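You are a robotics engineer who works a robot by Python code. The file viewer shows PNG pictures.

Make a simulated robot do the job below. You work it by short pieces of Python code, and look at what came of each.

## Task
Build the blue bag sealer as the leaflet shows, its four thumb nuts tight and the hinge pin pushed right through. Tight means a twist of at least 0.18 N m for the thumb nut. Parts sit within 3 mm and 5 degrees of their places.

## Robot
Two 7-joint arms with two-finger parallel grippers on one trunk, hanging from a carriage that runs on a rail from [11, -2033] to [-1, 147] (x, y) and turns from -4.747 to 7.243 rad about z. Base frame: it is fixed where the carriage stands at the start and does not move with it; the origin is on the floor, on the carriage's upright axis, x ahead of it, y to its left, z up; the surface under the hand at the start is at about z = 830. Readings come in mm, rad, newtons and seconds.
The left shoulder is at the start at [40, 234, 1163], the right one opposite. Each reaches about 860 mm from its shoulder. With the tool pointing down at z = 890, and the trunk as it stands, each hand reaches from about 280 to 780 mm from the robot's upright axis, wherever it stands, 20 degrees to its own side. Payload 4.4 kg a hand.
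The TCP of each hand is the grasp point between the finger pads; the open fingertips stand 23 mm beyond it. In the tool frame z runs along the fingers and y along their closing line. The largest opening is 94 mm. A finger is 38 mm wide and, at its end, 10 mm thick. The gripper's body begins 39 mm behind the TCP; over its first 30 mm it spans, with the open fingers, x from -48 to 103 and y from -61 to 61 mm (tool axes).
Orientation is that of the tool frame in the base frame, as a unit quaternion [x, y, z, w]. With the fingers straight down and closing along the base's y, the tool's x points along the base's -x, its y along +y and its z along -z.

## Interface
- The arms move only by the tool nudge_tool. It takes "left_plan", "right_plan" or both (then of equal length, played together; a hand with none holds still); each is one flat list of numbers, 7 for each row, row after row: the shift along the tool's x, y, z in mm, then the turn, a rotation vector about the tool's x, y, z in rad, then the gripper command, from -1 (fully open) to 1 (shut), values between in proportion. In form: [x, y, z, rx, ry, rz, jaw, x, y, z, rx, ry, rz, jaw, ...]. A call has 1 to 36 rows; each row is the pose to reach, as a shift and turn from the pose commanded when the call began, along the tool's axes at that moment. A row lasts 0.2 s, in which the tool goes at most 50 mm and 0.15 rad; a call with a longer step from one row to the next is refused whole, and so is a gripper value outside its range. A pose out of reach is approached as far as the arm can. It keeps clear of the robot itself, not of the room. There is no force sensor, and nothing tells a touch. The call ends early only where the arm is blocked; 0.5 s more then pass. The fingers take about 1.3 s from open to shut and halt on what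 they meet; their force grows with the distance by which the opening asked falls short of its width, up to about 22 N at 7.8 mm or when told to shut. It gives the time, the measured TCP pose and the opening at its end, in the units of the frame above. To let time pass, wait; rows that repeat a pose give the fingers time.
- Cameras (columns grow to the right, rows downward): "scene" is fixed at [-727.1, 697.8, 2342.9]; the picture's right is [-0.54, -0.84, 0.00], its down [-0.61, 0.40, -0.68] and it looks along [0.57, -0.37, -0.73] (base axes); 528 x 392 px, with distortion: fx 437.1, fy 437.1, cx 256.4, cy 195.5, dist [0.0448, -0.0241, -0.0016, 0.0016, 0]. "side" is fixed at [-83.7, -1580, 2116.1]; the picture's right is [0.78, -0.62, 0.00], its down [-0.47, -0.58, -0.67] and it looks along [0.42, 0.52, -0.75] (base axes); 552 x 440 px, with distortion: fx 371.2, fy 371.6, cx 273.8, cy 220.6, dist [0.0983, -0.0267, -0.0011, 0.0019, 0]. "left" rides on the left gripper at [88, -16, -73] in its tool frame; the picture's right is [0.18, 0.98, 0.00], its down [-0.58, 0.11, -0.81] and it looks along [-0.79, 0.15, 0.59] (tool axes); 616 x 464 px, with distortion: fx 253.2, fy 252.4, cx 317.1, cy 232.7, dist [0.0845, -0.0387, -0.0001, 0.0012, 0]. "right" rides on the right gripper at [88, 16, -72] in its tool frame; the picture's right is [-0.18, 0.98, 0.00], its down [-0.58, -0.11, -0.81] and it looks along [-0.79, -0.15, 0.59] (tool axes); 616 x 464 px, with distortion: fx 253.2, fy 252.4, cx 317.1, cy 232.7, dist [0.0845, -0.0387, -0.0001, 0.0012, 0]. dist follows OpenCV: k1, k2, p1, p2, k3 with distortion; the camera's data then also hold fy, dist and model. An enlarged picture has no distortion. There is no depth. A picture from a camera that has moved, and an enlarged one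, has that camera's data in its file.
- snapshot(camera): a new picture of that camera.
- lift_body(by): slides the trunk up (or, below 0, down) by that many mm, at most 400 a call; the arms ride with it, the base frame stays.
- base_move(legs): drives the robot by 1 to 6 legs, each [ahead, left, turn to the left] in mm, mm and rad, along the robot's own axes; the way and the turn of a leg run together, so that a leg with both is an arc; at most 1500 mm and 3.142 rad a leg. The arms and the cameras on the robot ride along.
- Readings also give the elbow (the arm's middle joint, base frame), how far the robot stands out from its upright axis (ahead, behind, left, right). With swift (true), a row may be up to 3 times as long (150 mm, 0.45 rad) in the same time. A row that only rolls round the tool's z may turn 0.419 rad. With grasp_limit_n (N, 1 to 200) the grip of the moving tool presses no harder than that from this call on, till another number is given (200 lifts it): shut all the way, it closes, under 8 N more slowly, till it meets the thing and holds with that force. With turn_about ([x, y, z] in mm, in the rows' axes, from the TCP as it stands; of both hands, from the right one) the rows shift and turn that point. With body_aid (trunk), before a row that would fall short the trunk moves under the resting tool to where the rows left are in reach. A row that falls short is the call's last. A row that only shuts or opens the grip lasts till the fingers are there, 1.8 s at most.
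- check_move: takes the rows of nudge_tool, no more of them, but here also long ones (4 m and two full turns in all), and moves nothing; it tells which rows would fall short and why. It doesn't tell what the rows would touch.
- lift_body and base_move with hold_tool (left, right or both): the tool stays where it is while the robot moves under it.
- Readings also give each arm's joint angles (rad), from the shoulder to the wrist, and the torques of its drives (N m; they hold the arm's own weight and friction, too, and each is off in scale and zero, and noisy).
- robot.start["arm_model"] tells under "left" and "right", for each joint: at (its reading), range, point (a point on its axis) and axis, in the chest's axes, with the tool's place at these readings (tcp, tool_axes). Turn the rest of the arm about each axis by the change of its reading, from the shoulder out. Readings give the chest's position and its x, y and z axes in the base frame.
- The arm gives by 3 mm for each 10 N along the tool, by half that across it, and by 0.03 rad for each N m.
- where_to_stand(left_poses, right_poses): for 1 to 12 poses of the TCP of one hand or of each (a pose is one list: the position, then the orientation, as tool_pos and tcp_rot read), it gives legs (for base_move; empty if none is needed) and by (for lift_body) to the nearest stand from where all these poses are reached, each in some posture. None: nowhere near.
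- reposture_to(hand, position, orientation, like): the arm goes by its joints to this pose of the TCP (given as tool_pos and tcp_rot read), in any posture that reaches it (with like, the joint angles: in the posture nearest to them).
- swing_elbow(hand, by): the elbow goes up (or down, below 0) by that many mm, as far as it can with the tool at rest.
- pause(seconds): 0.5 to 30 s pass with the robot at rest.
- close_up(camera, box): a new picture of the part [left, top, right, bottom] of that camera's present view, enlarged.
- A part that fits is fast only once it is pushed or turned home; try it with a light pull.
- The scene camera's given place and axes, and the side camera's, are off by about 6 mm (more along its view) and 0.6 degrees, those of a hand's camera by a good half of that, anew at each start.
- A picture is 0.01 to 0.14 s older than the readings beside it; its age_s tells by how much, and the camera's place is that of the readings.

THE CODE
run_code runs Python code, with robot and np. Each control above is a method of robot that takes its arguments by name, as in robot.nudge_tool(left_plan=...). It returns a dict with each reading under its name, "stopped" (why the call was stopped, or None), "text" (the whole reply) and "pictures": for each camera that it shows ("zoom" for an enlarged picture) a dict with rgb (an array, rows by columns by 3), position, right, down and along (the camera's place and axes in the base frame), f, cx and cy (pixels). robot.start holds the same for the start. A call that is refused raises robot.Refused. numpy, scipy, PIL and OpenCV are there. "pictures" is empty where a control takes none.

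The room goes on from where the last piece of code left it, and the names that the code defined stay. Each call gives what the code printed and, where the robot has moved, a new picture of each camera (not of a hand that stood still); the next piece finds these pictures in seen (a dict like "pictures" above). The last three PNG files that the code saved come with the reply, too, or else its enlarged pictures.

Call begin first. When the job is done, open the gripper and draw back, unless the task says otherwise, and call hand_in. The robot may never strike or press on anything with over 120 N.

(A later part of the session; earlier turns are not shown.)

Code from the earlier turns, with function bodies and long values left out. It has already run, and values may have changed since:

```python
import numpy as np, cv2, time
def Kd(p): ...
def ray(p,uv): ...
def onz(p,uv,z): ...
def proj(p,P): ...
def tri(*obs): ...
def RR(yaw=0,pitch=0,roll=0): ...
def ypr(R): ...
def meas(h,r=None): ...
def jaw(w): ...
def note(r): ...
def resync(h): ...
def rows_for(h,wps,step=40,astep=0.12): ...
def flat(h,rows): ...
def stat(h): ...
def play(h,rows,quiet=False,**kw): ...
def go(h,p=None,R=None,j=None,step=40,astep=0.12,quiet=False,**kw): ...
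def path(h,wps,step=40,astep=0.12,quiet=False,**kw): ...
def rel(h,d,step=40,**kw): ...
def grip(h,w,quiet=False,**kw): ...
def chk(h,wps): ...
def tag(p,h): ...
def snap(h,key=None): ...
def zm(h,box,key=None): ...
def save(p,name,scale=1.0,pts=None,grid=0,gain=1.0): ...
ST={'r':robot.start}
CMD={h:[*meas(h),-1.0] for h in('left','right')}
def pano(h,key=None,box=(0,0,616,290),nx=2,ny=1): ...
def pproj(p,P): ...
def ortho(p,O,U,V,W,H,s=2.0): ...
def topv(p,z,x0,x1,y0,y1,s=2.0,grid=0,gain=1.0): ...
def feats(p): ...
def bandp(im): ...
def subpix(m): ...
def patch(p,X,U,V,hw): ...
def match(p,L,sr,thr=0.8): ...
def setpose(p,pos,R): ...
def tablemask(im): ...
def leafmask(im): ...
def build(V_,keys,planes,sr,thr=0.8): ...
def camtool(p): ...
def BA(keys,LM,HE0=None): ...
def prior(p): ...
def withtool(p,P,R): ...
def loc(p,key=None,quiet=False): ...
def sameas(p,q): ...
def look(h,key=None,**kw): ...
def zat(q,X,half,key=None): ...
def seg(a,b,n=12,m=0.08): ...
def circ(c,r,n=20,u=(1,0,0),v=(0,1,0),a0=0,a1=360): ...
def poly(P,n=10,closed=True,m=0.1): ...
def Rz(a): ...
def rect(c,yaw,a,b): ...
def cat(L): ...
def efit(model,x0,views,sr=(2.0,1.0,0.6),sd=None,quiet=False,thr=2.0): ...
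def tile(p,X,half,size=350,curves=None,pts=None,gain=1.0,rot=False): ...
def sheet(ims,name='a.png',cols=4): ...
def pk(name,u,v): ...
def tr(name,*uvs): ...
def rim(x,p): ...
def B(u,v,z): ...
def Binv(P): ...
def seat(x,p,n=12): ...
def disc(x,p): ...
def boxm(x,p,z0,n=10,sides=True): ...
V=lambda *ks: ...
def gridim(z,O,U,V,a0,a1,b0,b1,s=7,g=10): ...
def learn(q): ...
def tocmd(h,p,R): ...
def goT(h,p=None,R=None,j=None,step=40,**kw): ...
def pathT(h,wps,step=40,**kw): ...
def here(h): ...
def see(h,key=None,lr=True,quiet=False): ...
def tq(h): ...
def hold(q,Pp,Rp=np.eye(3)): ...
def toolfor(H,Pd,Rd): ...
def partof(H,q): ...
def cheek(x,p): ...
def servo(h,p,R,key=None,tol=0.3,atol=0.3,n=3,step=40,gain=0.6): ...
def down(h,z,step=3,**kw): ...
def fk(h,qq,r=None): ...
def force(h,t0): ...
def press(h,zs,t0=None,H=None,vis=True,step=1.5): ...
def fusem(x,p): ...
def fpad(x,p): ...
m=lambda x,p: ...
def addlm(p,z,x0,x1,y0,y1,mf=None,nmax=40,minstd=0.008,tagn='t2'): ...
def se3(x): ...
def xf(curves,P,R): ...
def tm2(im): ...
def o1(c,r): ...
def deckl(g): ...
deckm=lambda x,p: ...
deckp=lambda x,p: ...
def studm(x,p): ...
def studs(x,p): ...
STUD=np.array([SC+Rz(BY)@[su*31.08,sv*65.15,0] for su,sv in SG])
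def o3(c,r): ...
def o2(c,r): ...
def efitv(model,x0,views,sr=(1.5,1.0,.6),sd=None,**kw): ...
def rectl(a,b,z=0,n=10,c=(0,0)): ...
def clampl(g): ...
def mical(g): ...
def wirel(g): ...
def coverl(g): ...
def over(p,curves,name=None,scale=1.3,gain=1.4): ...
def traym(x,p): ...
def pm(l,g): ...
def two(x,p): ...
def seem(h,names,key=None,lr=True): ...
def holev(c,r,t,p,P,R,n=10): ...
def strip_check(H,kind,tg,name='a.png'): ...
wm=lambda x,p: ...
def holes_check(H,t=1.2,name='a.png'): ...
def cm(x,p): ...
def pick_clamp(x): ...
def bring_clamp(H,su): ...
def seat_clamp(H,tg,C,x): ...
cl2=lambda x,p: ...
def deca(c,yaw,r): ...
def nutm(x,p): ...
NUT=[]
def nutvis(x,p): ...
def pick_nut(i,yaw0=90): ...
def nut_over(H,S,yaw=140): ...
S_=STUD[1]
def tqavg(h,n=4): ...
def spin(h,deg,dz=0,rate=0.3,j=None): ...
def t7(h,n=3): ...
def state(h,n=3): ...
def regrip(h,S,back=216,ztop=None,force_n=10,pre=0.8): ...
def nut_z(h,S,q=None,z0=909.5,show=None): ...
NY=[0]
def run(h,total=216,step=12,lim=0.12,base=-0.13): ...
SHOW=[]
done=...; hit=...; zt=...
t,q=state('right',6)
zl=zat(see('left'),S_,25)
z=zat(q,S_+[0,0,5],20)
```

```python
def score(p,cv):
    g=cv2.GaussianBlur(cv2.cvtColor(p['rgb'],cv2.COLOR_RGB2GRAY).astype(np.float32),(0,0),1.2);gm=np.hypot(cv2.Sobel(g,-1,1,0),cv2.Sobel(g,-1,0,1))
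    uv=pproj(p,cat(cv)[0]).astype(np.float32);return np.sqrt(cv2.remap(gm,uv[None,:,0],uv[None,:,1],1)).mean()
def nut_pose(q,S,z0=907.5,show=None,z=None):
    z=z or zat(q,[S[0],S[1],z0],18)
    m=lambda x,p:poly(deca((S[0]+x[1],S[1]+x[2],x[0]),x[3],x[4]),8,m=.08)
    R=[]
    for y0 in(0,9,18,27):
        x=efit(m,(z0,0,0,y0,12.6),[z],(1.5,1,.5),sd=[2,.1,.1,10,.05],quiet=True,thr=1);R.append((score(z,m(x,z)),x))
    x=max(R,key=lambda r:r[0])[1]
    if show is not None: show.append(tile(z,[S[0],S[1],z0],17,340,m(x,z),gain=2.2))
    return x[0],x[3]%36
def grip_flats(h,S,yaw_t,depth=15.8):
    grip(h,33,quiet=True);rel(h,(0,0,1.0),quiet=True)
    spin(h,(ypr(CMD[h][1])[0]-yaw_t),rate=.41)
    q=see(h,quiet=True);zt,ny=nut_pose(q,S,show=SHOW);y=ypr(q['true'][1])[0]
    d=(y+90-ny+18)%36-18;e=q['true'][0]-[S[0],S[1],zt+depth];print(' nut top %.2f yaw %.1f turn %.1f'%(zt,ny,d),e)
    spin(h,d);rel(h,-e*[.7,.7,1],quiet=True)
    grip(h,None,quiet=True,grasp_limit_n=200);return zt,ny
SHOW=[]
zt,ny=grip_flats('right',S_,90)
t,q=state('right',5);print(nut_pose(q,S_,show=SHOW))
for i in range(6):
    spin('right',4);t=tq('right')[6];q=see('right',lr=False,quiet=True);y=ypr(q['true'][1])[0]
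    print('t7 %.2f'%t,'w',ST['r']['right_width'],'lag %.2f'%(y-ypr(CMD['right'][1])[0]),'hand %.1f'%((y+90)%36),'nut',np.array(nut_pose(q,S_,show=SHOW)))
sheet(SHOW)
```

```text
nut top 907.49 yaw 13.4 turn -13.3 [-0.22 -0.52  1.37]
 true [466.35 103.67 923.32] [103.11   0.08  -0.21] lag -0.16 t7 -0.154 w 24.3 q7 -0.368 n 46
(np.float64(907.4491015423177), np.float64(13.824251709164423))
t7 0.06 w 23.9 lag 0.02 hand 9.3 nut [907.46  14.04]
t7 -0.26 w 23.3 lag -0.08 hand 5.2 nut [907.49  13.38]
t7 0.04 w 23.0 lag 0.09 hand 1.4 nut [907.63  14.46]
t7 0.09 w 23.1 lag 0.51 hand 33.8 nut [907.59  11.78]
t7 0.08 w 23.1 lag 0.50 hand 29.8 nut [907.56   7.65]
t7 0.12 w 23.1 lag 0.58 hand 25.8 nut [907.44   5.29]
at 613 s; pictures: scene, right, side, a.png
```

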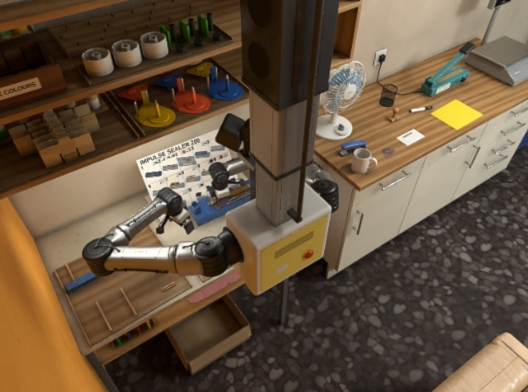

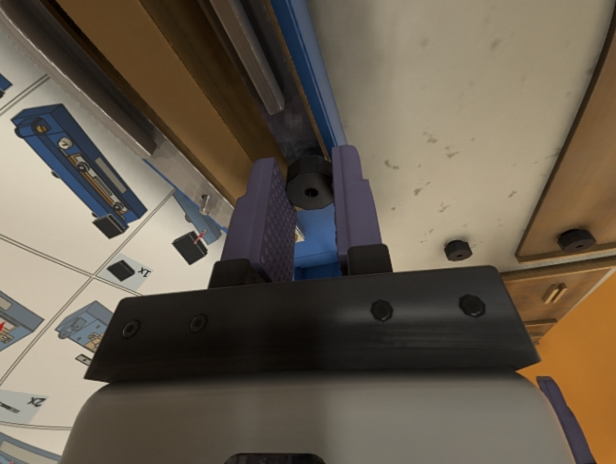

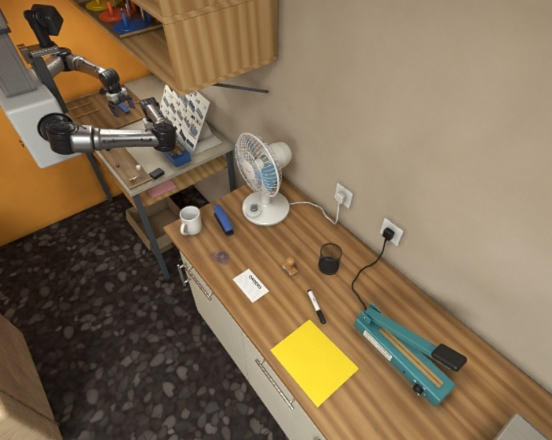

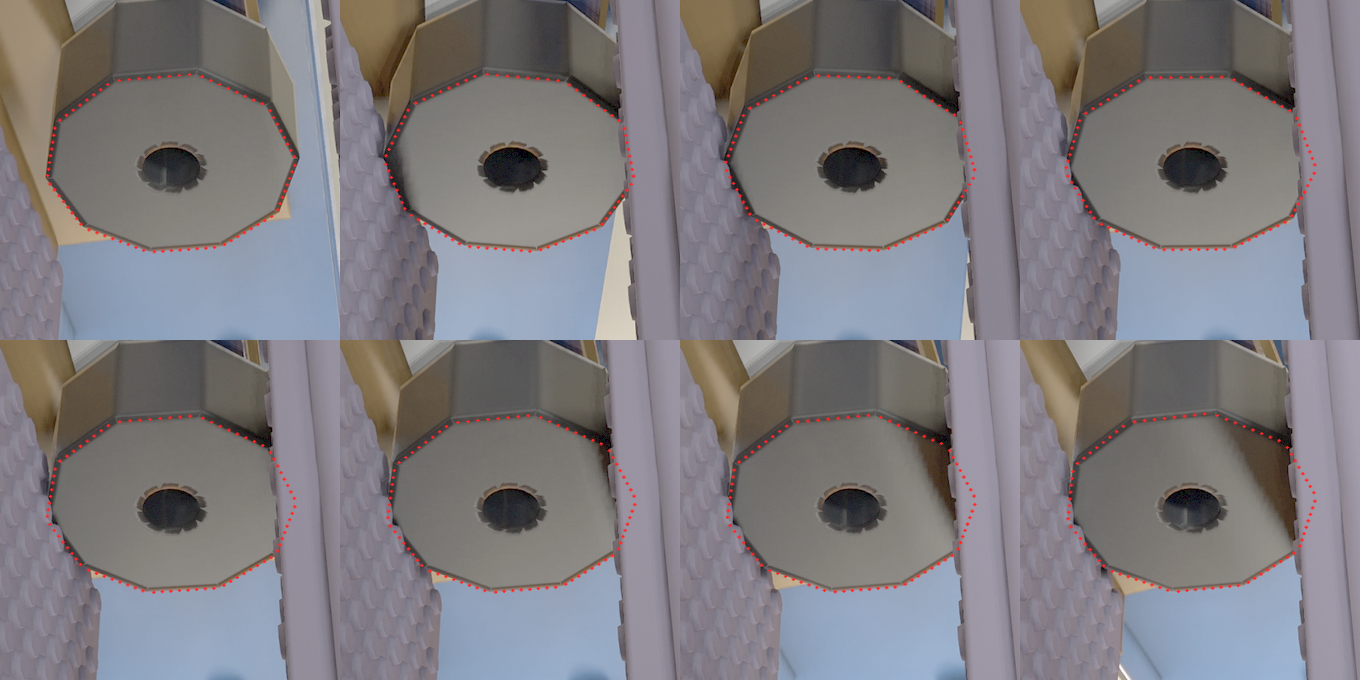

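```python
SHOW=[]
def tstep(h,S,d=4,n=4):
    spin(h,d);T=[tq(h)[6]]
    for i in range(n-1): note(robot.pause(seconds=0.5));T.append(tq(h)[6])
    q=see(h,lr=False,quiet=True);y=ypr(q['true'][1])[0];zt,ny=nut_pose(q,S)
    lag=(y-ypr(CMD[h][1])[0]+180)%360-180
    print(' t7',np.array(T),'mean %.2f'%np.mean(T),'w',ST['r'][h+'_width'],'lag %.2f'%lag,'hand %.1f'%((y+90)%36),'nut z %.2f yaw %.1f'%(zt,ny));return np.mean(T),lag,ny
for i in range(6):
    t,lag,ny=tstep('right',S_)
    if t>0.22:break
```

```text
t7 [ 0.1  -0.05  0.01  0.02] mean 0.02 w 23.1 lag -0.23 hand 21.0 nut z 907.29 yaw 32.7
 t7 [ 0.07  0.05 -0.14 -0.18] mean -0.05 w 23.1 lag 0.01 hand 17.3 nut z 907.08 yaw 32.6
 t7 [ 0.1  -0.01 -0.02 -0.07] mean 0.00 w 23.1 lag 0.16 hand 13.4 nut z 907.20 yaw 26.6
 t7 [ 0.13  0.02  0.09 -0.02] mean 0.06 w 23.1 lag -0.07 hand 9.2 nut z 907.08 yaw 22.0
 t7 [ 0.02 -0.01 -0.06 -0.02] mean -0.02 w 23.1 lag 0.11 hand 5.4 nut z 907.20 yaw 20.6
 t7 [ 0.12 -0.06 -0.12 -0.07] mean -0.03 w 23.1 lag 0.08 hand 1.3 nut z 907.27 yaw 22.4
at 625 s; pictures: scene, right, side, 1376_zoom.png, 1377_zoom.png, 1378_zoom.png
```

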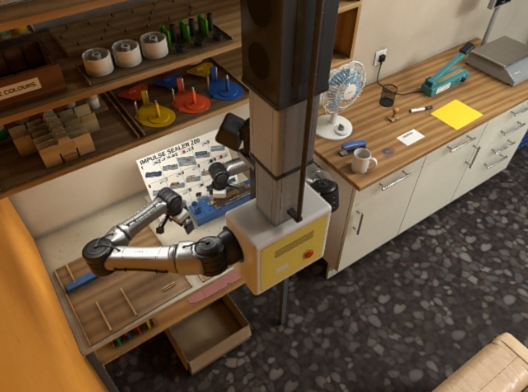

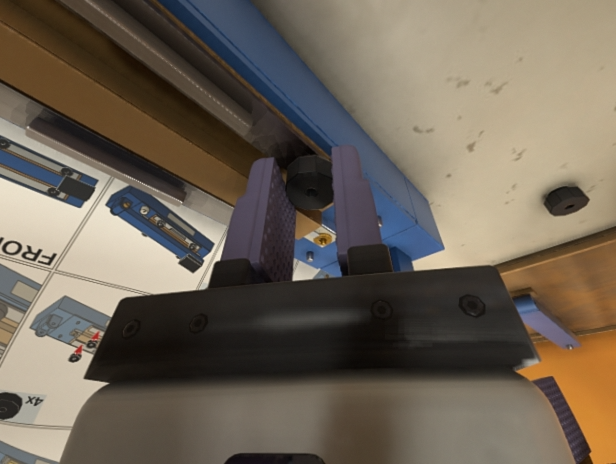

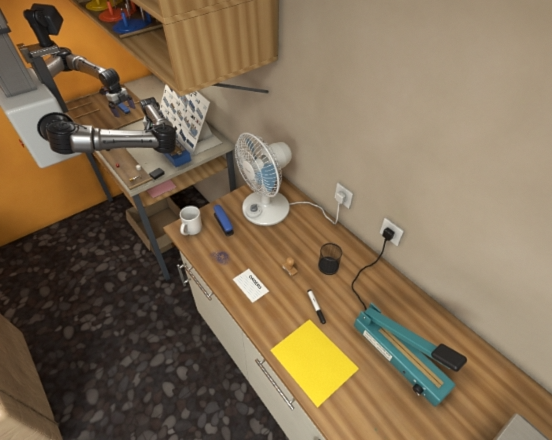

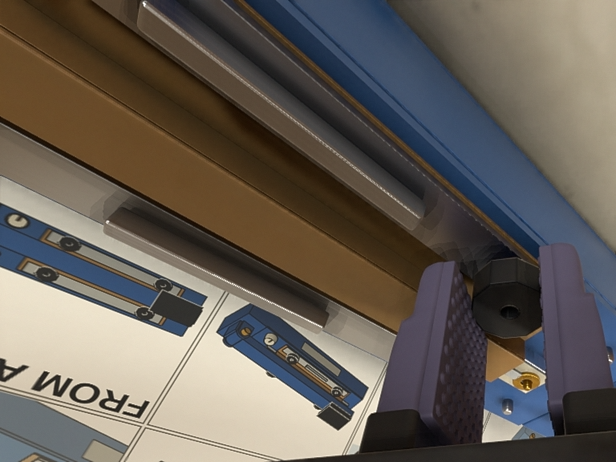

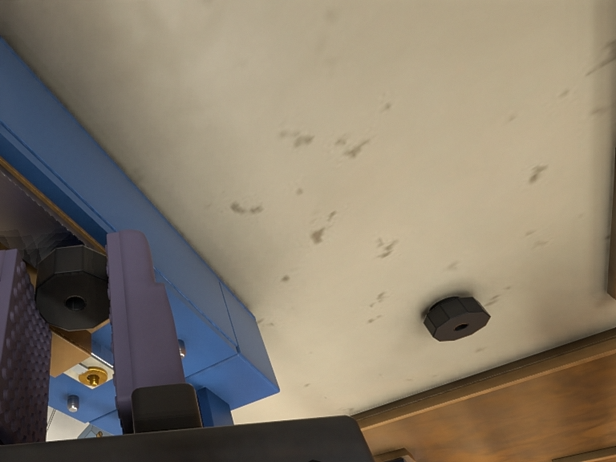

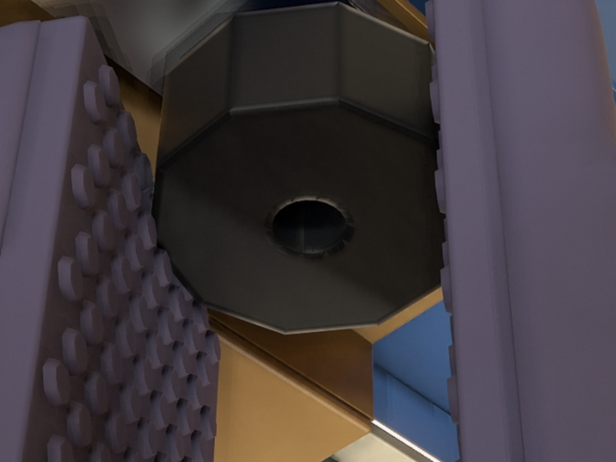

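```python
import inspect
SHOW=[]
q=see('right',lr=False)
print(nut_pose(q,S_,show=SHOW))
T=[]
for k in range(10):
    spin('right',4);T.append((tq('right')[6],ST['r']['right_width']))
print(np.array(T).T)
q=see('right',lr=False)
print(nut_pose(q,S_,show=SHOW))
sheet(SHOW)
```

```text
loc right n 65 / 66 true [466.4  103.31 923.28] [55.35 -0.1  -0.24] d [ 0.28  0.39 -0.32]
(np.float64(907.2591851762796), np.float64(23.96175886903659))
[[ 0.04  0.09  0.17  0.05  0.24  0.1   0.3   0.15  0.08  0.14]
 [23.1  23.1  23.1  23.2  23.2  23.2  23.2  23.2  23.2  23.2 ]]
loc right n 35 / 37 true [466.43 103.14 923.36] [15.58 -0.08 -0.18] d [ 0.16  0.52 -0.11]
(np.float64(907.5483061739178), np.float64(16.666041422829615))
at 630 s; pictures: scene, right, side, a.png
```

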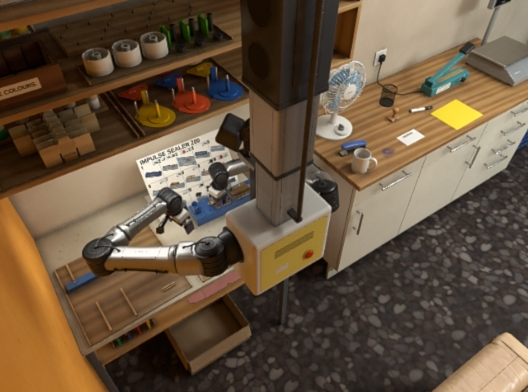

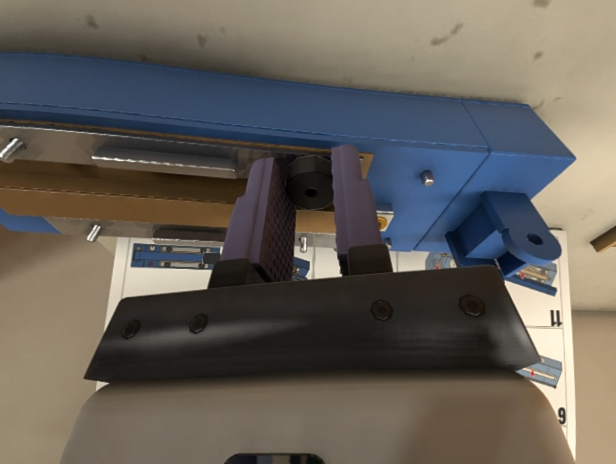

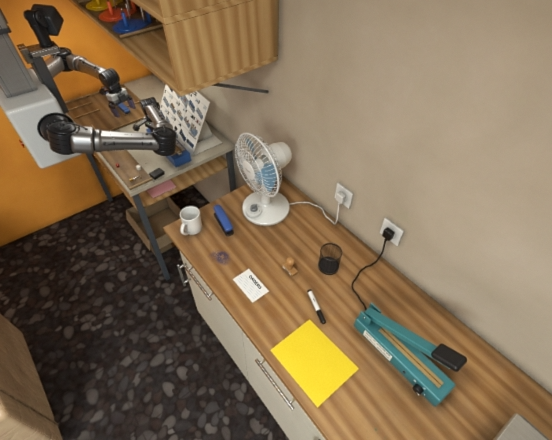

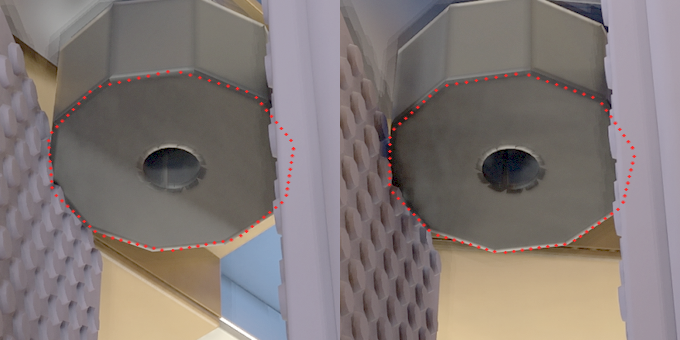

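```python
ql=see('left',lr=False)
ims=[];im2=[]
def shot():
    z=zat(ql,[S_[0],S_[1],903],24);ims.append(tile(z,[S_[0],S_[1],903],24,300,gain=2.0))
    q=see('right',lr=False,quiet=True);z=zat(q,[S_[0],S_[1],907.4],18)
    im2.append(topv(z,907.4,S_[0]-15,S_[0]+15,S_[1]-15,S_[1]+15,10,gain=2.0))
shot()
for k in range(3):
    T=[]
    for j in range(3):
        spin('right',3);T.append(tq('right')[6])
    print(np.array(T),ST['r']['right_width']);shot()
sheet(ims+im2)
```

```text
loc left n 109 / 109 true [400.15 328.65 984.94] [-74.72 -10.4    0.18] d [-0.47 -0.    0.59]
[0.31 0.24 0.16] 23.2
[0.17 0.2  0.29] 23.3
[0.08 0.23 0.1 ] 24.0
at 635 s; pictures: scene, right, side, a.png
```

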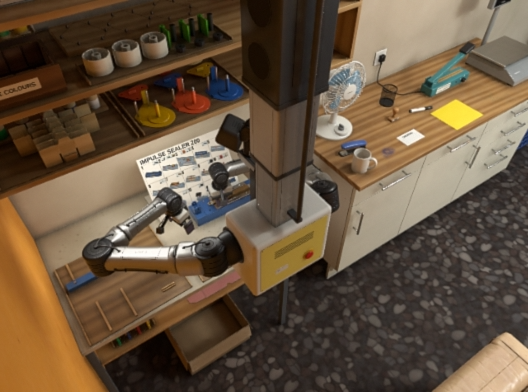

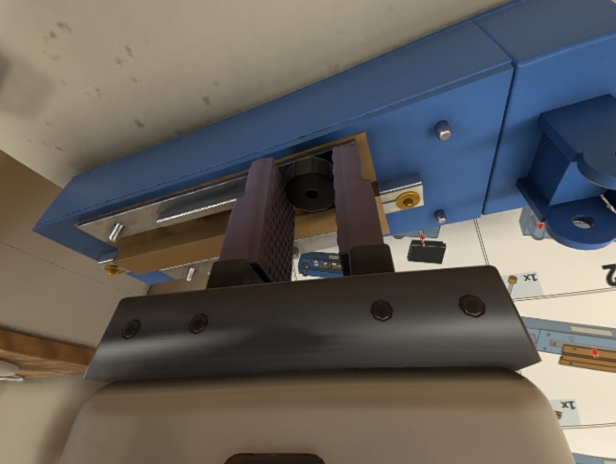

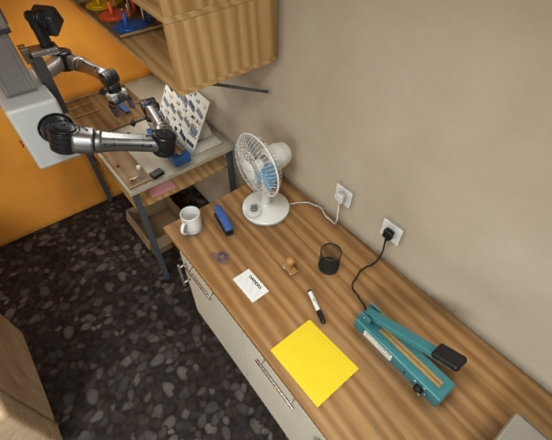

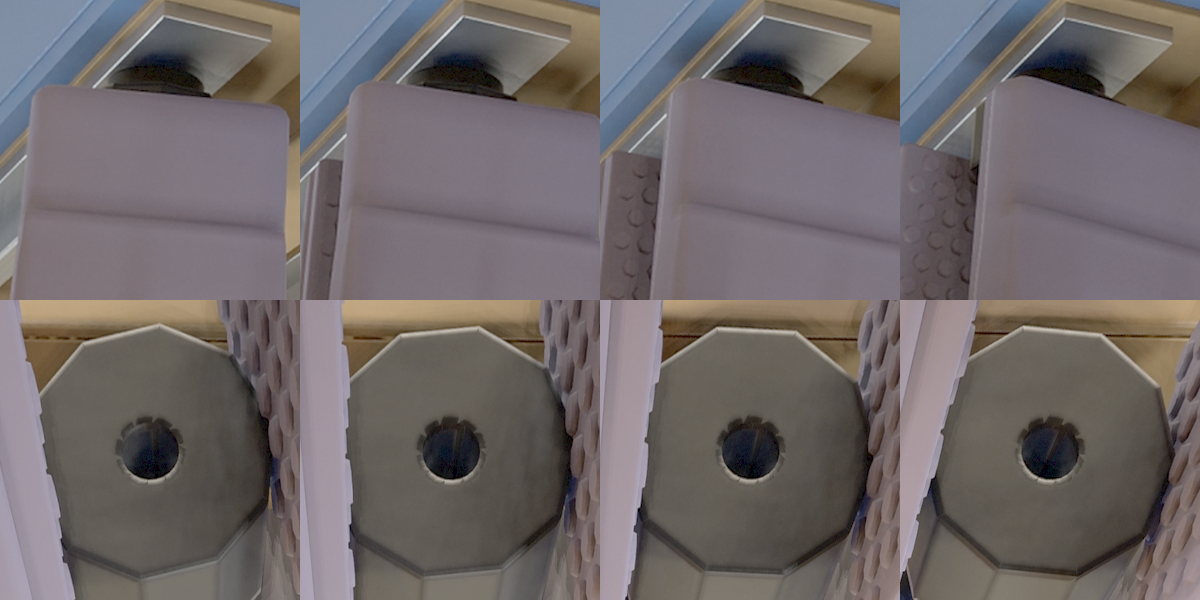

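```python
grip('right',33,quiet=True)
rel('right',(0,0,15),step=5,quiet=True);down('right',975,step=20,quiet=True)
goT('left',(400,329,1000),quiet=True)
goT('left',(480,520,1000),RR(-90))
q=see('right')
Hn=pick_nut(1)
```

```text
left p [ 481.1  518.9 1000.6] ypr [-89.84   0.24  -0.08] err [ 0.28 -1.98  1.85] rot [-0.06  0.13  0.18] w 93.7 q [ 1.4   1.17 -1.45  1.87  1.49 -1.56 -0.87] elb [ 213.  705. 1171.]
loc right n 48 / 49 true [465.81 103.39 975.35] [-11.82   0.02  -0.16] d [ 0.66  0.26 -0.11]
right p [374.6 309.9 889.5] ypr [104.06   0.16   0.02] err [ 0.59  0.7  -0.87] rot [-0.43  0.06 -0.1 ] w 38.2 q [ 1.29 -0.14 -1.71  1.54  1.29 -1.48 -0.1 ] elb [ 389.  -15. 1092.]
loc right n 10 / 11 true [374.29 310.16 889.02] [104.06   0.14  -0.05] d [-0.09  1.   -0.07]
fit [374.1  309.36 846.64  14.66] n 60 med 0.146 inl 0.87
right p [374.4 307.5 862.9] ypr [104.54  -0.19  -0.43] err [ 0.57 -0.9  -1.09] rot [-0.1  -0.36 -0.21] w 24.5 q [ 1.25 -0.13 -1.74  1.52  1.25 -1.44 -0.12] elb [ 387.  -15. 1077.]
loc right n 12 / 13 true [374.35 308.46 862.44] [104.52  -0.2   -0.38] d [-0.16  1.05 -0.91]
fit [373.91 309.19 846.64] n 19 med 0.054 inl 0.95
in hand [-0.76  0.35 15.8 ]
at 650 s; pictures: scene, right, left, side, a.png
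```

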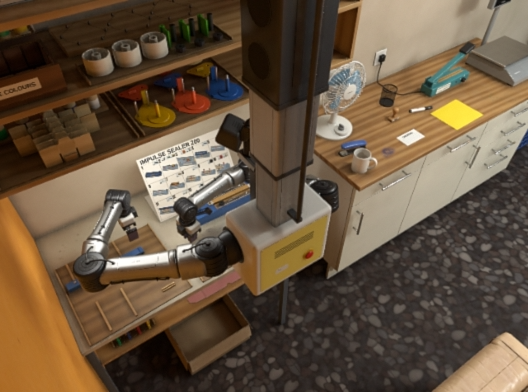

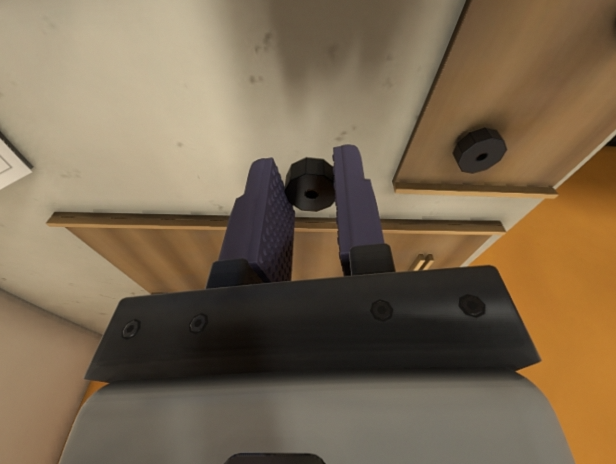

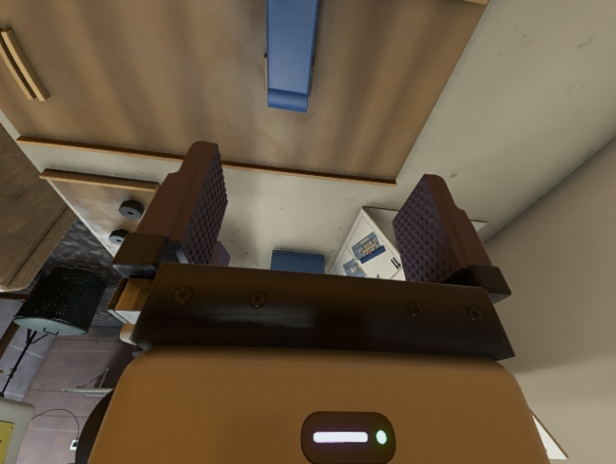

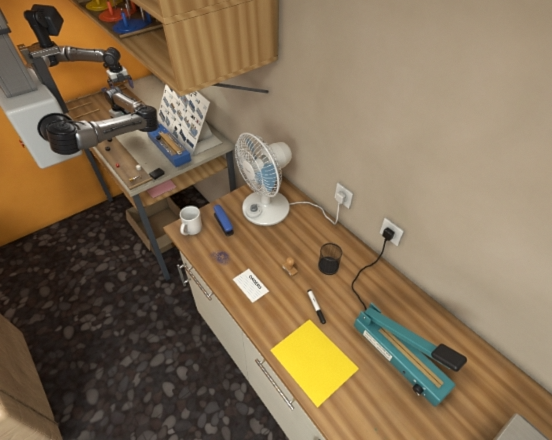

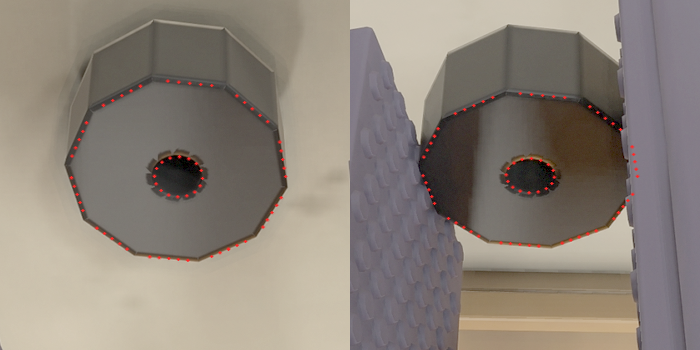

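```python
S_=STUD[0];print(S_)
Pt,Rn=nut_over(Hn,S_)
q=servo('right',Pt+[0,0,8],Rn,n=3,step=8)
z=zat(q,S_,24)
P,R=partof(Hn,q);print('nut top',P,'stud',S_)
sheet([tile(z,S_+[0,0,8],26,600,[circ(P,2.75,24),circ(P-[0,0,16],2.75,24)],pts=S_,gain=2.0)])
```

```text
[528.42 102.24 902.2 ]
right p [528.2 100.5 950.2] ypr [140.38  -0.28   0.22] err [-0.51 -1.46  0.65] rot [-0.09  0.05  0.15] w 24.5 q [ 1.42  0.35 -1.6   1.59  1.43 -1.49 -1.2 ] elb [ 396. -193. 1144.]
 servo right n 61 err [0.23 0.18 0.65] [-0.14  0.49  0.28]
 servo right n 62 err [0.09 0.02 0.72] [-0.06 -0.06 -0.05]
nut top [528.53 102.24 926.92] stud [528.42 102.24 902.2 ]
at 654 s; pictures: scene, right, side, a.png
```

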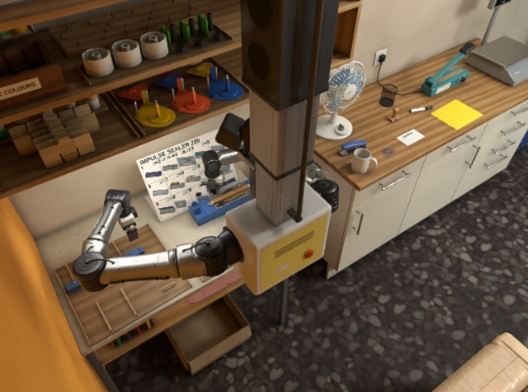

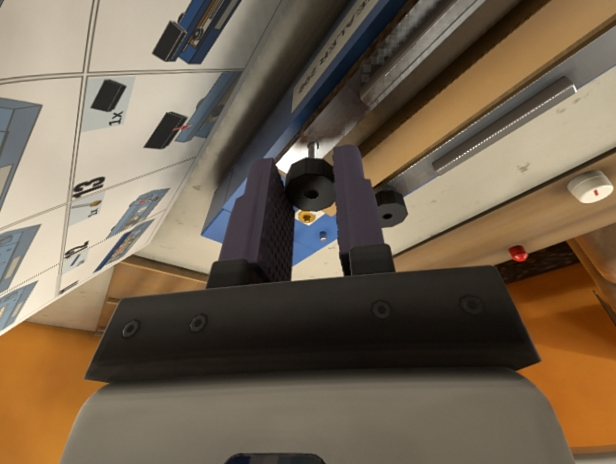

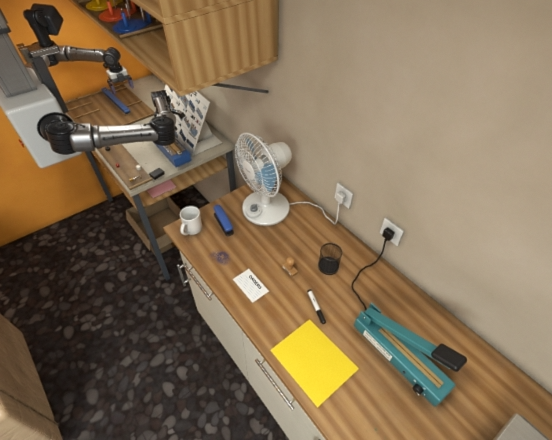

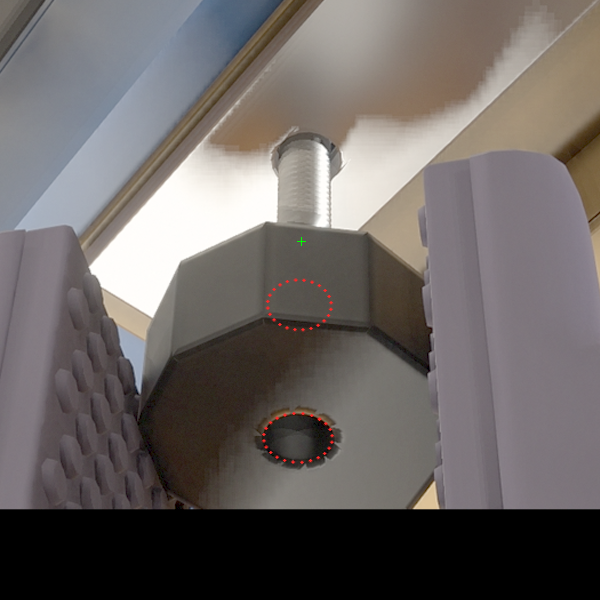

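```python
q=servo('right',Pt+[0,0,2.5],Rn,n=3,step=3)
t0=press('right',[932,929,926.5,925,924,923])
q=see('right',lr=False);z=zat(q,S_,24);P,R=partof(Hn,q);print('nut top',P)
sheet([tile(z,S_+[0,0,2],26,500,[circ(P,2.75,24)],gain=2.0)])
```

```text
servo right n 59 err [-0.19 -0.36 -0.11] [-0.04  0.04  0.  ]
 servo right n 53 err [ 0.02 -0.06 -0.42] [-0.05  0.04  0.01]
 aim 932.0 read [528.  102.1 932.5] true [529.31 101.96 932.39] [140.01   0.     0.06] n61 F [-0.13  0.83 -0.91] w 24.5
 aim 929.0 read [528.6 102.3 931.1] true [529.03 102.23 930.03] [140.02   0.     0.08] n60 F [ 0.35  0.05 -0.24] w 24.5
 aim 926.5 read [528.8 103.  927.3] true [529.15 102.14 927.53] [140.     0.01   0.09] n53 F [ 0.2   0.05 -1.4 ] w 24.5
 aim 925.0 read [528.9 101.4 926.5] true [529.15 101.9  925.56] [140.02   0.01   0.07] n46 F [-0.91 -0.65 -1.35] w 24.5
 aim 924.0 read [528.9 101.4 926.5] true [529.15 101.92 925.56] [140.02   0.     0.07] n51 F [ 0.13 -0.23 -1.55] w 24.5
 aim 923.0 read [528.9 101.4 926.5] true [529.16 101.9  925.56] [140.    -0.     0.07] n48 F [ 3.16  1.56 -6.92] w 24.5
loc right n 47 / 53 true [529.16 101.89 925.59] [140.01  -0.     0.08] d [ 0.39  0.51 -0.57]
nut top [528.34 102.09 909.79]
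at 659 s; pictures: scene, right, side, a.png
```

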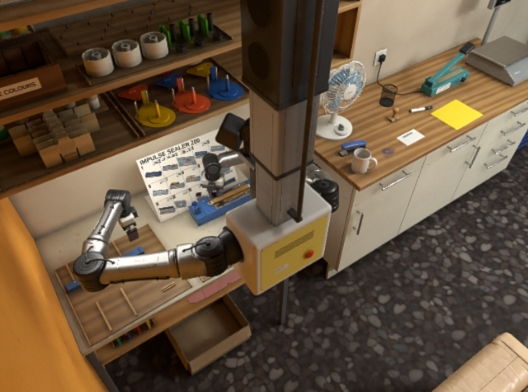

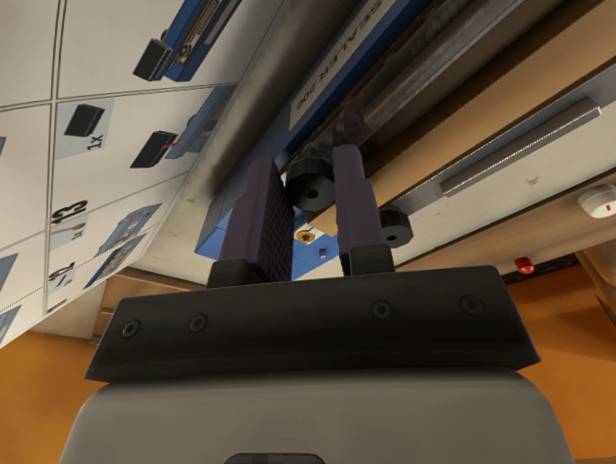

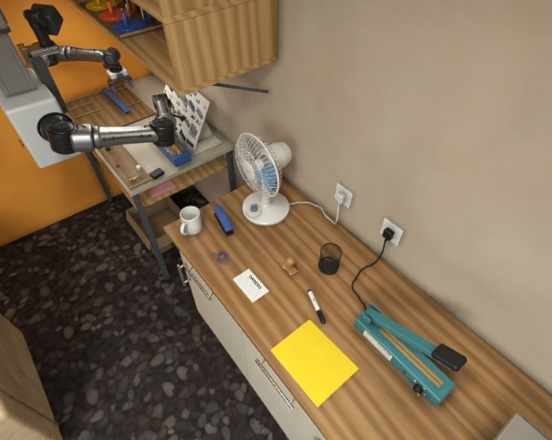

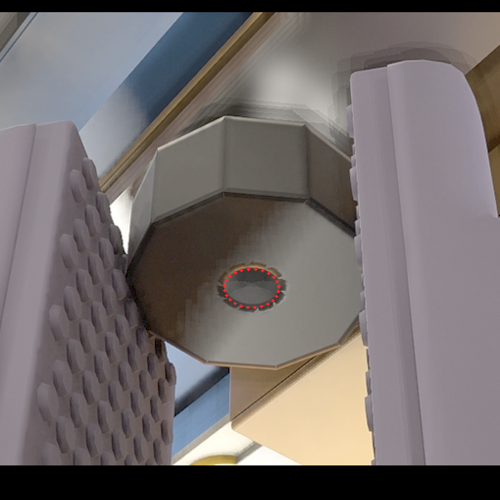

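```python
open('lib14.py','w').write('''
def regrip2(h,S,yaw_t,z0,depth=16.0,force_n=200,pre=0.6):
    grip(h,33,quiet=True);rel(h,(0,0,1.0),quiet=True)
    spin(h,(ypr(CMD[h][1])[0]-yaw_t),rate=.41)
    q=see(h,quiet=True);zt,ny=nut_pose(q,S,z0,show=SHOW);y=ypr(q['true'][1])[0]
    d=(y+90+19-ny+18)%36-18;e=q['true'][0]-[S[0],S[1],zt+depth];print(' nut top %.2f yaw %.1f turn %.1f'%(zt,ny,d),e)
    if np.abs(e).max()>3.5: raise RuntimeError('check')
    spin(h,d);rel(h,-e*[.7,.7,1],quiet=True)
    grip(h,None,quiet=True,grasp_limit_n=force_n)
    if pre: rel(h,(0,0,-pre),quiet=True)
    return zt
def run2(h,yaw_end=-76,step=18,lim=0.15,base=-0.14):
    T=[];W=[]
    while ypr(CMD[h][1])[0]-step>yaw_end-4:
        spin(h,step);T.append(tq(h)[6]-base);W.append(ST['r'][h+'_width'])
        if len(T)>1 and (T[-1]+T[-2])/2>lim or T[-1]>lim+.12: print(' stop',np.array(T),np.array(W),ypr(CMD[h][1])[0]);return True
    print(' free',np.array(T),np.array(W));return False
''');exec(open('lib14.py').read())
SHOW=[]
grip('right',None,quiet=True,grasp_limit_n=12)
spin('right',216)
zt=909.3
for k in range(2):
    zt=regrip2('right',S_,135,zt-0.4)
    if run2('right',step=36): break
sheet(SHOW)
```

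```text
nut top 909.27 yaw 27.6 turn 0.4 [ 0.64  0.12 -0.03]
 free [-0.04  0.05  0.03  0.05  0.14] [24.5 24.5 24.5 24.5 24.5]
 nut top 908.89 yaw 27.3 turn 0.8 [ 0.49 -0.18  1.1 ]
 free [ 0.05  0.03  0.06  0.12 -0.02] [24.2 24.2 24.2 24.2 24.2]
at 686 s; pictures: scene, right, side, a.png
```

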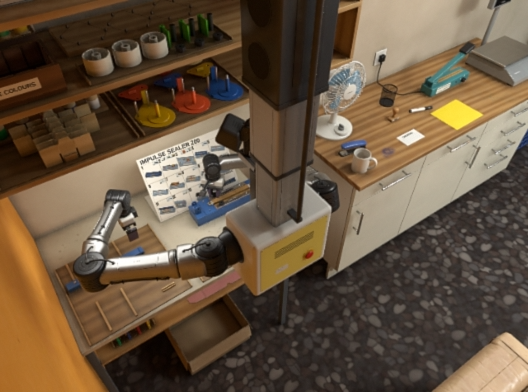

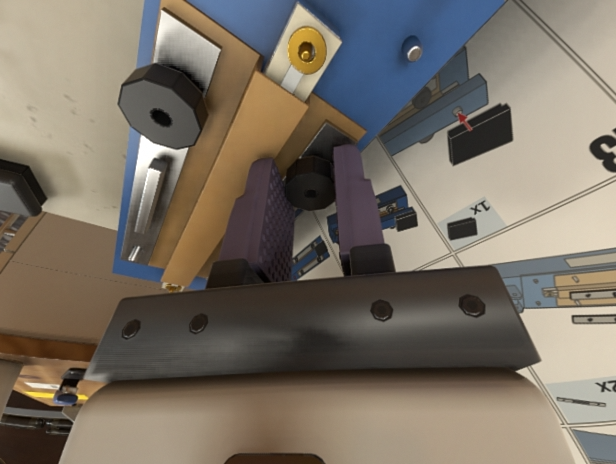

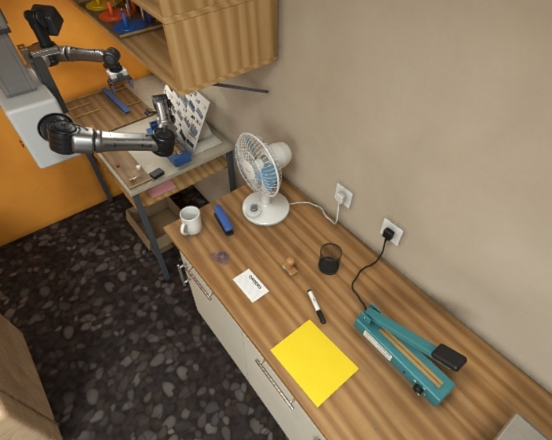

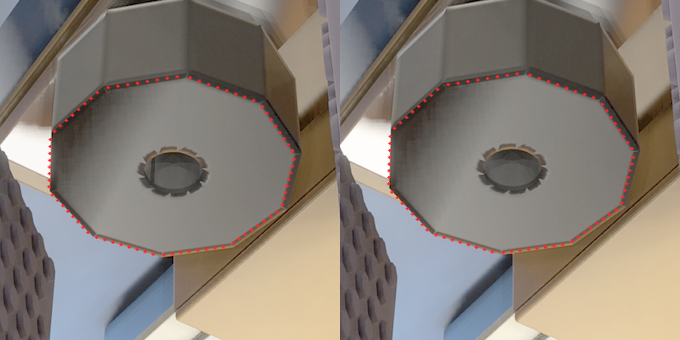

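```python
SHOW=[]
for k in range(3):
    zt=regrip2('right',S_,135,zt-0.4)
    if run2('right',step=19): break
sheet(SHOW)
```

```text
nut top 908.39 yaw 27.3 turn 0.8 [ 0.01 -0.15  0.29]
 free [ 0.04  0.1   0.17  0.    0.    0.06 -0.02  0.04 -0.03  0.03  0.11] [24.5 24.5 24.5 24.5 24.5 24.5 24.4 24.4 24.4 24.4 24.4]
 nut top 907.98 yaw 33.0 turn -4.9 [-0.32 -0.08  0.59]
 free [ 0.    0.03 -0.01  0.03 -0.09  0.06  0.18  0.03  0.02 -0.07  0.18] [24.6 24.6 24.6 24.6 24.6 24.6 24.6 24.6 24.6 24.6 24.6]
 nut top 907.53 yaw 4.6 turn -12.6 [ 0.24 -0.07  0.64]
 stop [ 0.02  0.18 -0.01  0.03  0.19  0.2 ] [23.1 23.1 23.1 23.1 23.1 23.1] 33.59176871768706
at 726 s; pictures: scene, right, side, a.png
```

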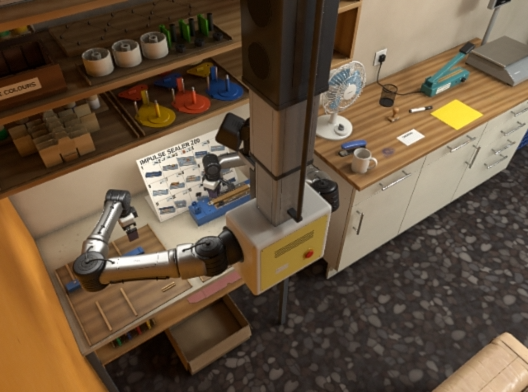

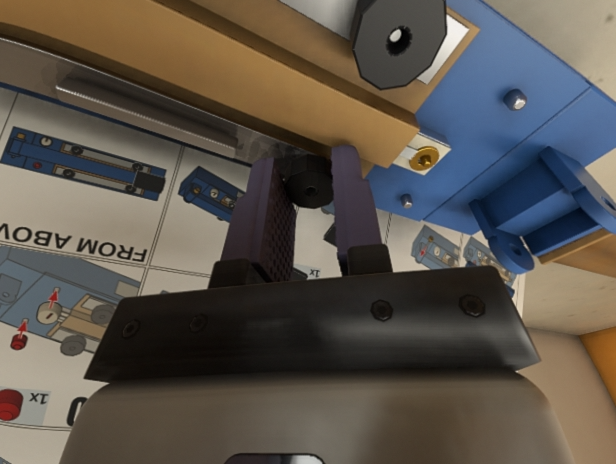

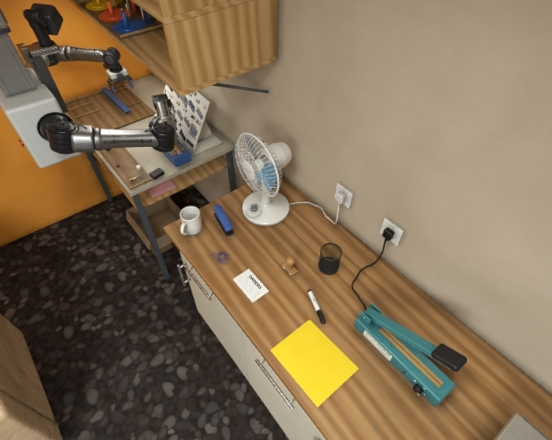

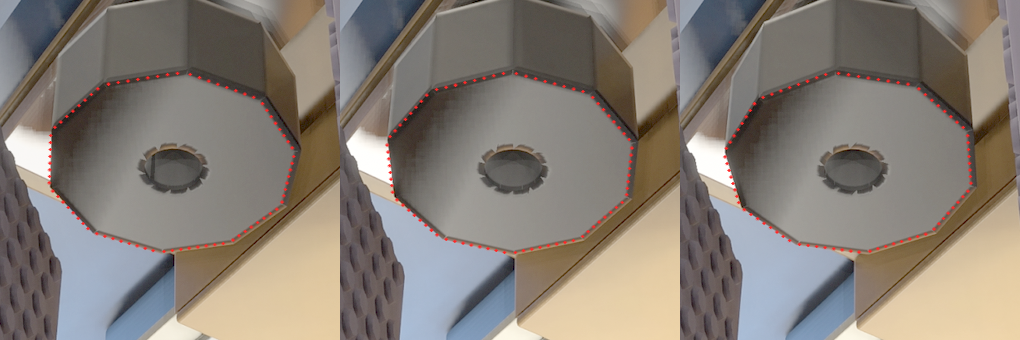

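```python
open('lib15.py','w').write('''
def tighten(h,step=5,base=-0.14,goal=0.34,yaw_end=-80):
    T=[];W=[];y0=ypr(CMD[h][1])[0]
    while ypr(CMD[h][1])[0]-step>yaw_end:
        spin(h,step);T.append(tq(h)[6]-base);W.append(ST['r'][h+'_width'])
        if len(T)>=4 and np.mean(T[-4:])>goal: break
        if len(T)>=3 and min(W)<23.4 and W[-1]>23.8 and np.mean(T[-4:])>.24: break
    print(' T',np.array(T),'\\n W',np.array(W),'\\n last4 %.2f'%np.mean(T[-4:]),'turned',round(y0-ypr(CMD[h][1])[0]),'yaw',ypr(CMD[h][1])[0]);return np.mean(T[-4:])
''');exec(open('lib15.py').read())
SHOW=[]
q=see('right',lr=False);print(nut_pose(q,S_,show=SHOW))
tighten('right')
q=see('right',lr=False);print(nut_pose(q,S_,show=SHOW))
sheet(SHOW)
```

```text
loc right n 34 / 35 true [529.   102.18 923.75] [33.59 -0.11  0.01] d [ 0.45 -0.05 -0.74]
(np.float64(907.4354038014886), np.float64(12.437174003406396))
 T [0.15 0.16 0.25 0.11 0.15 0.13 0.31 0.19 0.22 0.22 0.09 0.28 0.17 0.33 0.2  0.22 0.21 0.25 0.26 0.31 0.29 0.31] 
 W [23.1 23.1 23.1 23.1 23.1 23.1 23.1 23.1 23.1 23.1 23.1 23.1 23.1 23.1 23.1 23.1 23.1 23.1 23.1 23.1 23.2 23.2] 
 last4 0.29 turned 110 yaw -76.40827012512199
loc right n 27 / 30 true [528.32 101.81 923.43] [-75.86  -0.28  -0.23] d [-0.03 -0.17 -0.43]
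(np.float64(907.601421696391), np.float64(15.060877374066472))
at 738 s; pictures: scene, right, side, a.png
```

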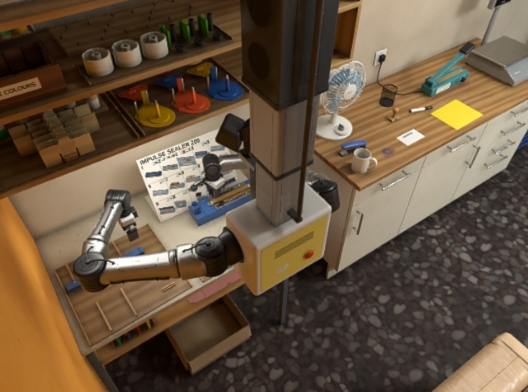

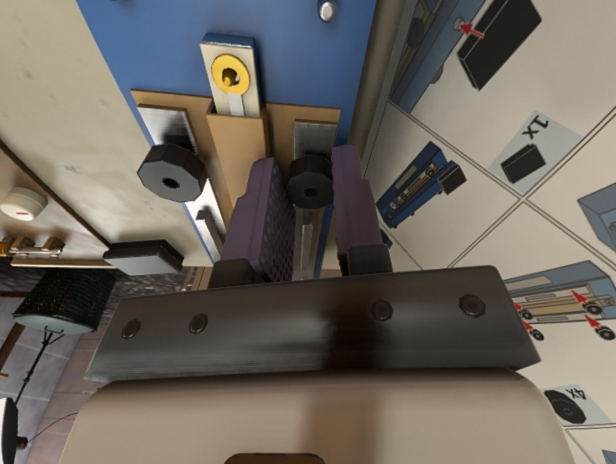

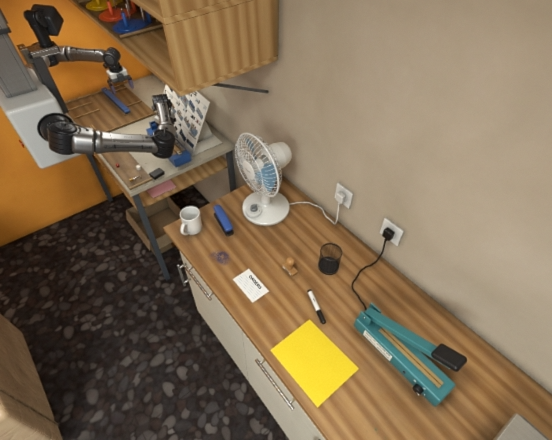

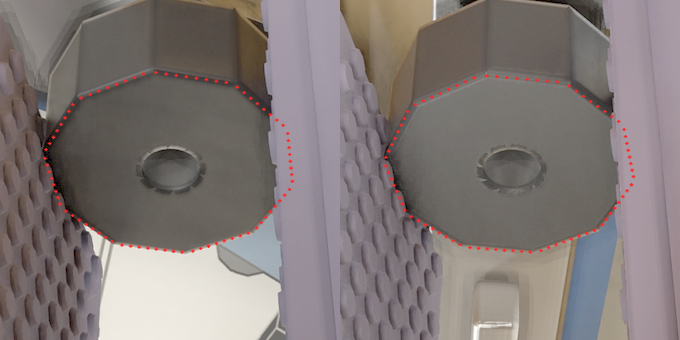

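```python
open('lib15.py','a').write('''
def regrip180(h,S,depth=16.0,zt=907.4):
    grip(h,33,quiet=True);rel(h,(0,0,1.0),quiet=True);spin(h,-180,rate=.41)
    q=see(h,quiet=True);e=q['true'][0]-[S[0],S[1],zt+depth];print(' e',e)
    if np.abs(e).max()>3.5: raise RuntimeError('check')
    rel(h,-e*[.7,.7,1],quiet=True);grip(h,None,quiet=True,grasp_limit_n=200);print(' w',ST['r'][h+'_width'])
''');exec(open('lib15.py').read())
regrip180('right',S_)
SHOW=[]
q=see('right',lr=False);print(nut_pose(q,S_,show=SHOW))
tighten('right',yaw_end=30)
q=see('right',lr=False);print(nut_pose(q,S_,show=SHOW))
sheet(SHOW)
```

```text
e [0.17 0.1  0.59]
 w 23.3
loc right n 29 / 31 true [528.56 102.6  923.65] [103.77   0.03   0.03] d [-0.58  0.62  0.24]
(np.float64(907.4587210034667), np.float64(13.554319005194385))
 T [0.22 0.25 0.38 0.44 0.3 ] 
 W [23.3 23.3 23.3 23.3 23.2] 
 last4 0.34 turned 25 yaw 78.59165174141694
loc right n 49 / 52 true [528.71 102.57 923.59] [79.15 -0.04  0.01] d [-0.07  0.63 -0.29]
(np.float64(907.1682090255546), np.float64(27.74394054045892))
at 746 s; pictures: scene, right, side, a.png
```

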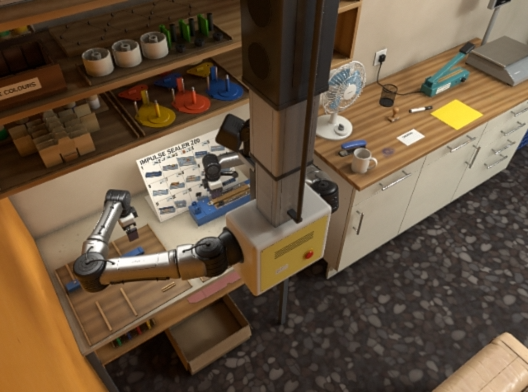

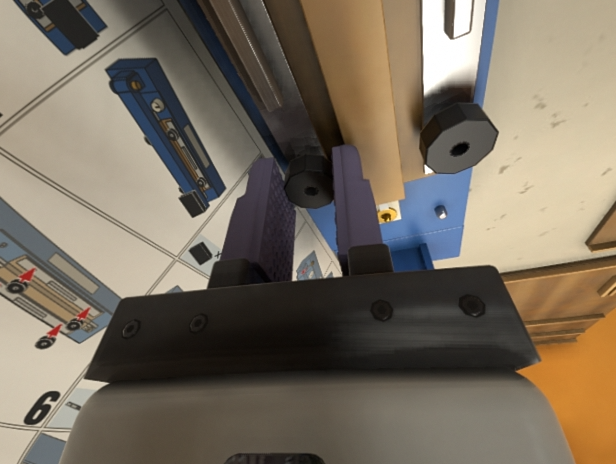

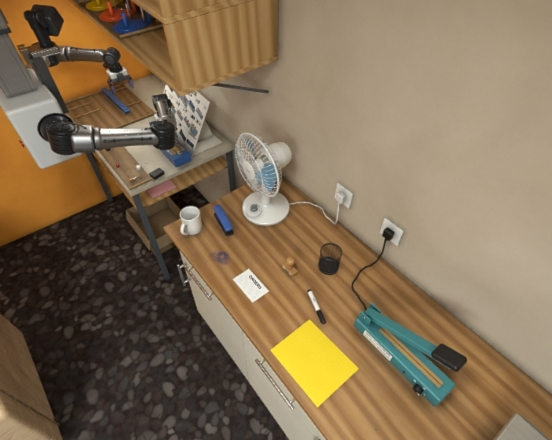

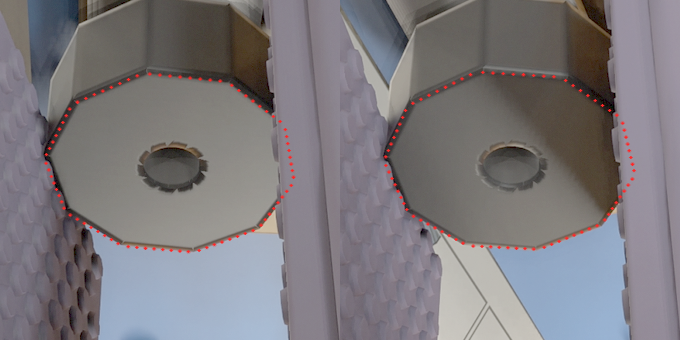

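```python
grip('right',33,quiet=True)
rel('right',(0,0,15),step=5,quiet=True);down('right',975,step=20,quiet=True)
see('right')
for i in (2,3):
    for yw in (90,125,160):
        print(i,yw);chk('right',[(NUT[i][:3]+[0,0,120],RR(yw)),(NUT[i][:3]+[0,0,16],RR(yw))])
print({k:v for k,v in ST['r'].items() if 'out' in k or 'stand' in k})
```

```text
loc right n 80 / 80 true [528.15 102.58 975.04] [78.51 -0.06  0.01] d [ 0.08 -0.24 -0.4 ]
2 90
every row is in reach
2 125
every row is in reach
2 160
every row is in reach
3 90
every row is in reach
3 125
every row is in reach
3 160
every row is in reach
{"right joints allow a turn about the tool's z of": [3.142, -2.793], 'stands out': [581.0, 94.0, 639.0, 400.0]}
at 749 s; pictures: scene, right, side, 1631_zoom.png, 1632_zoom.png
```

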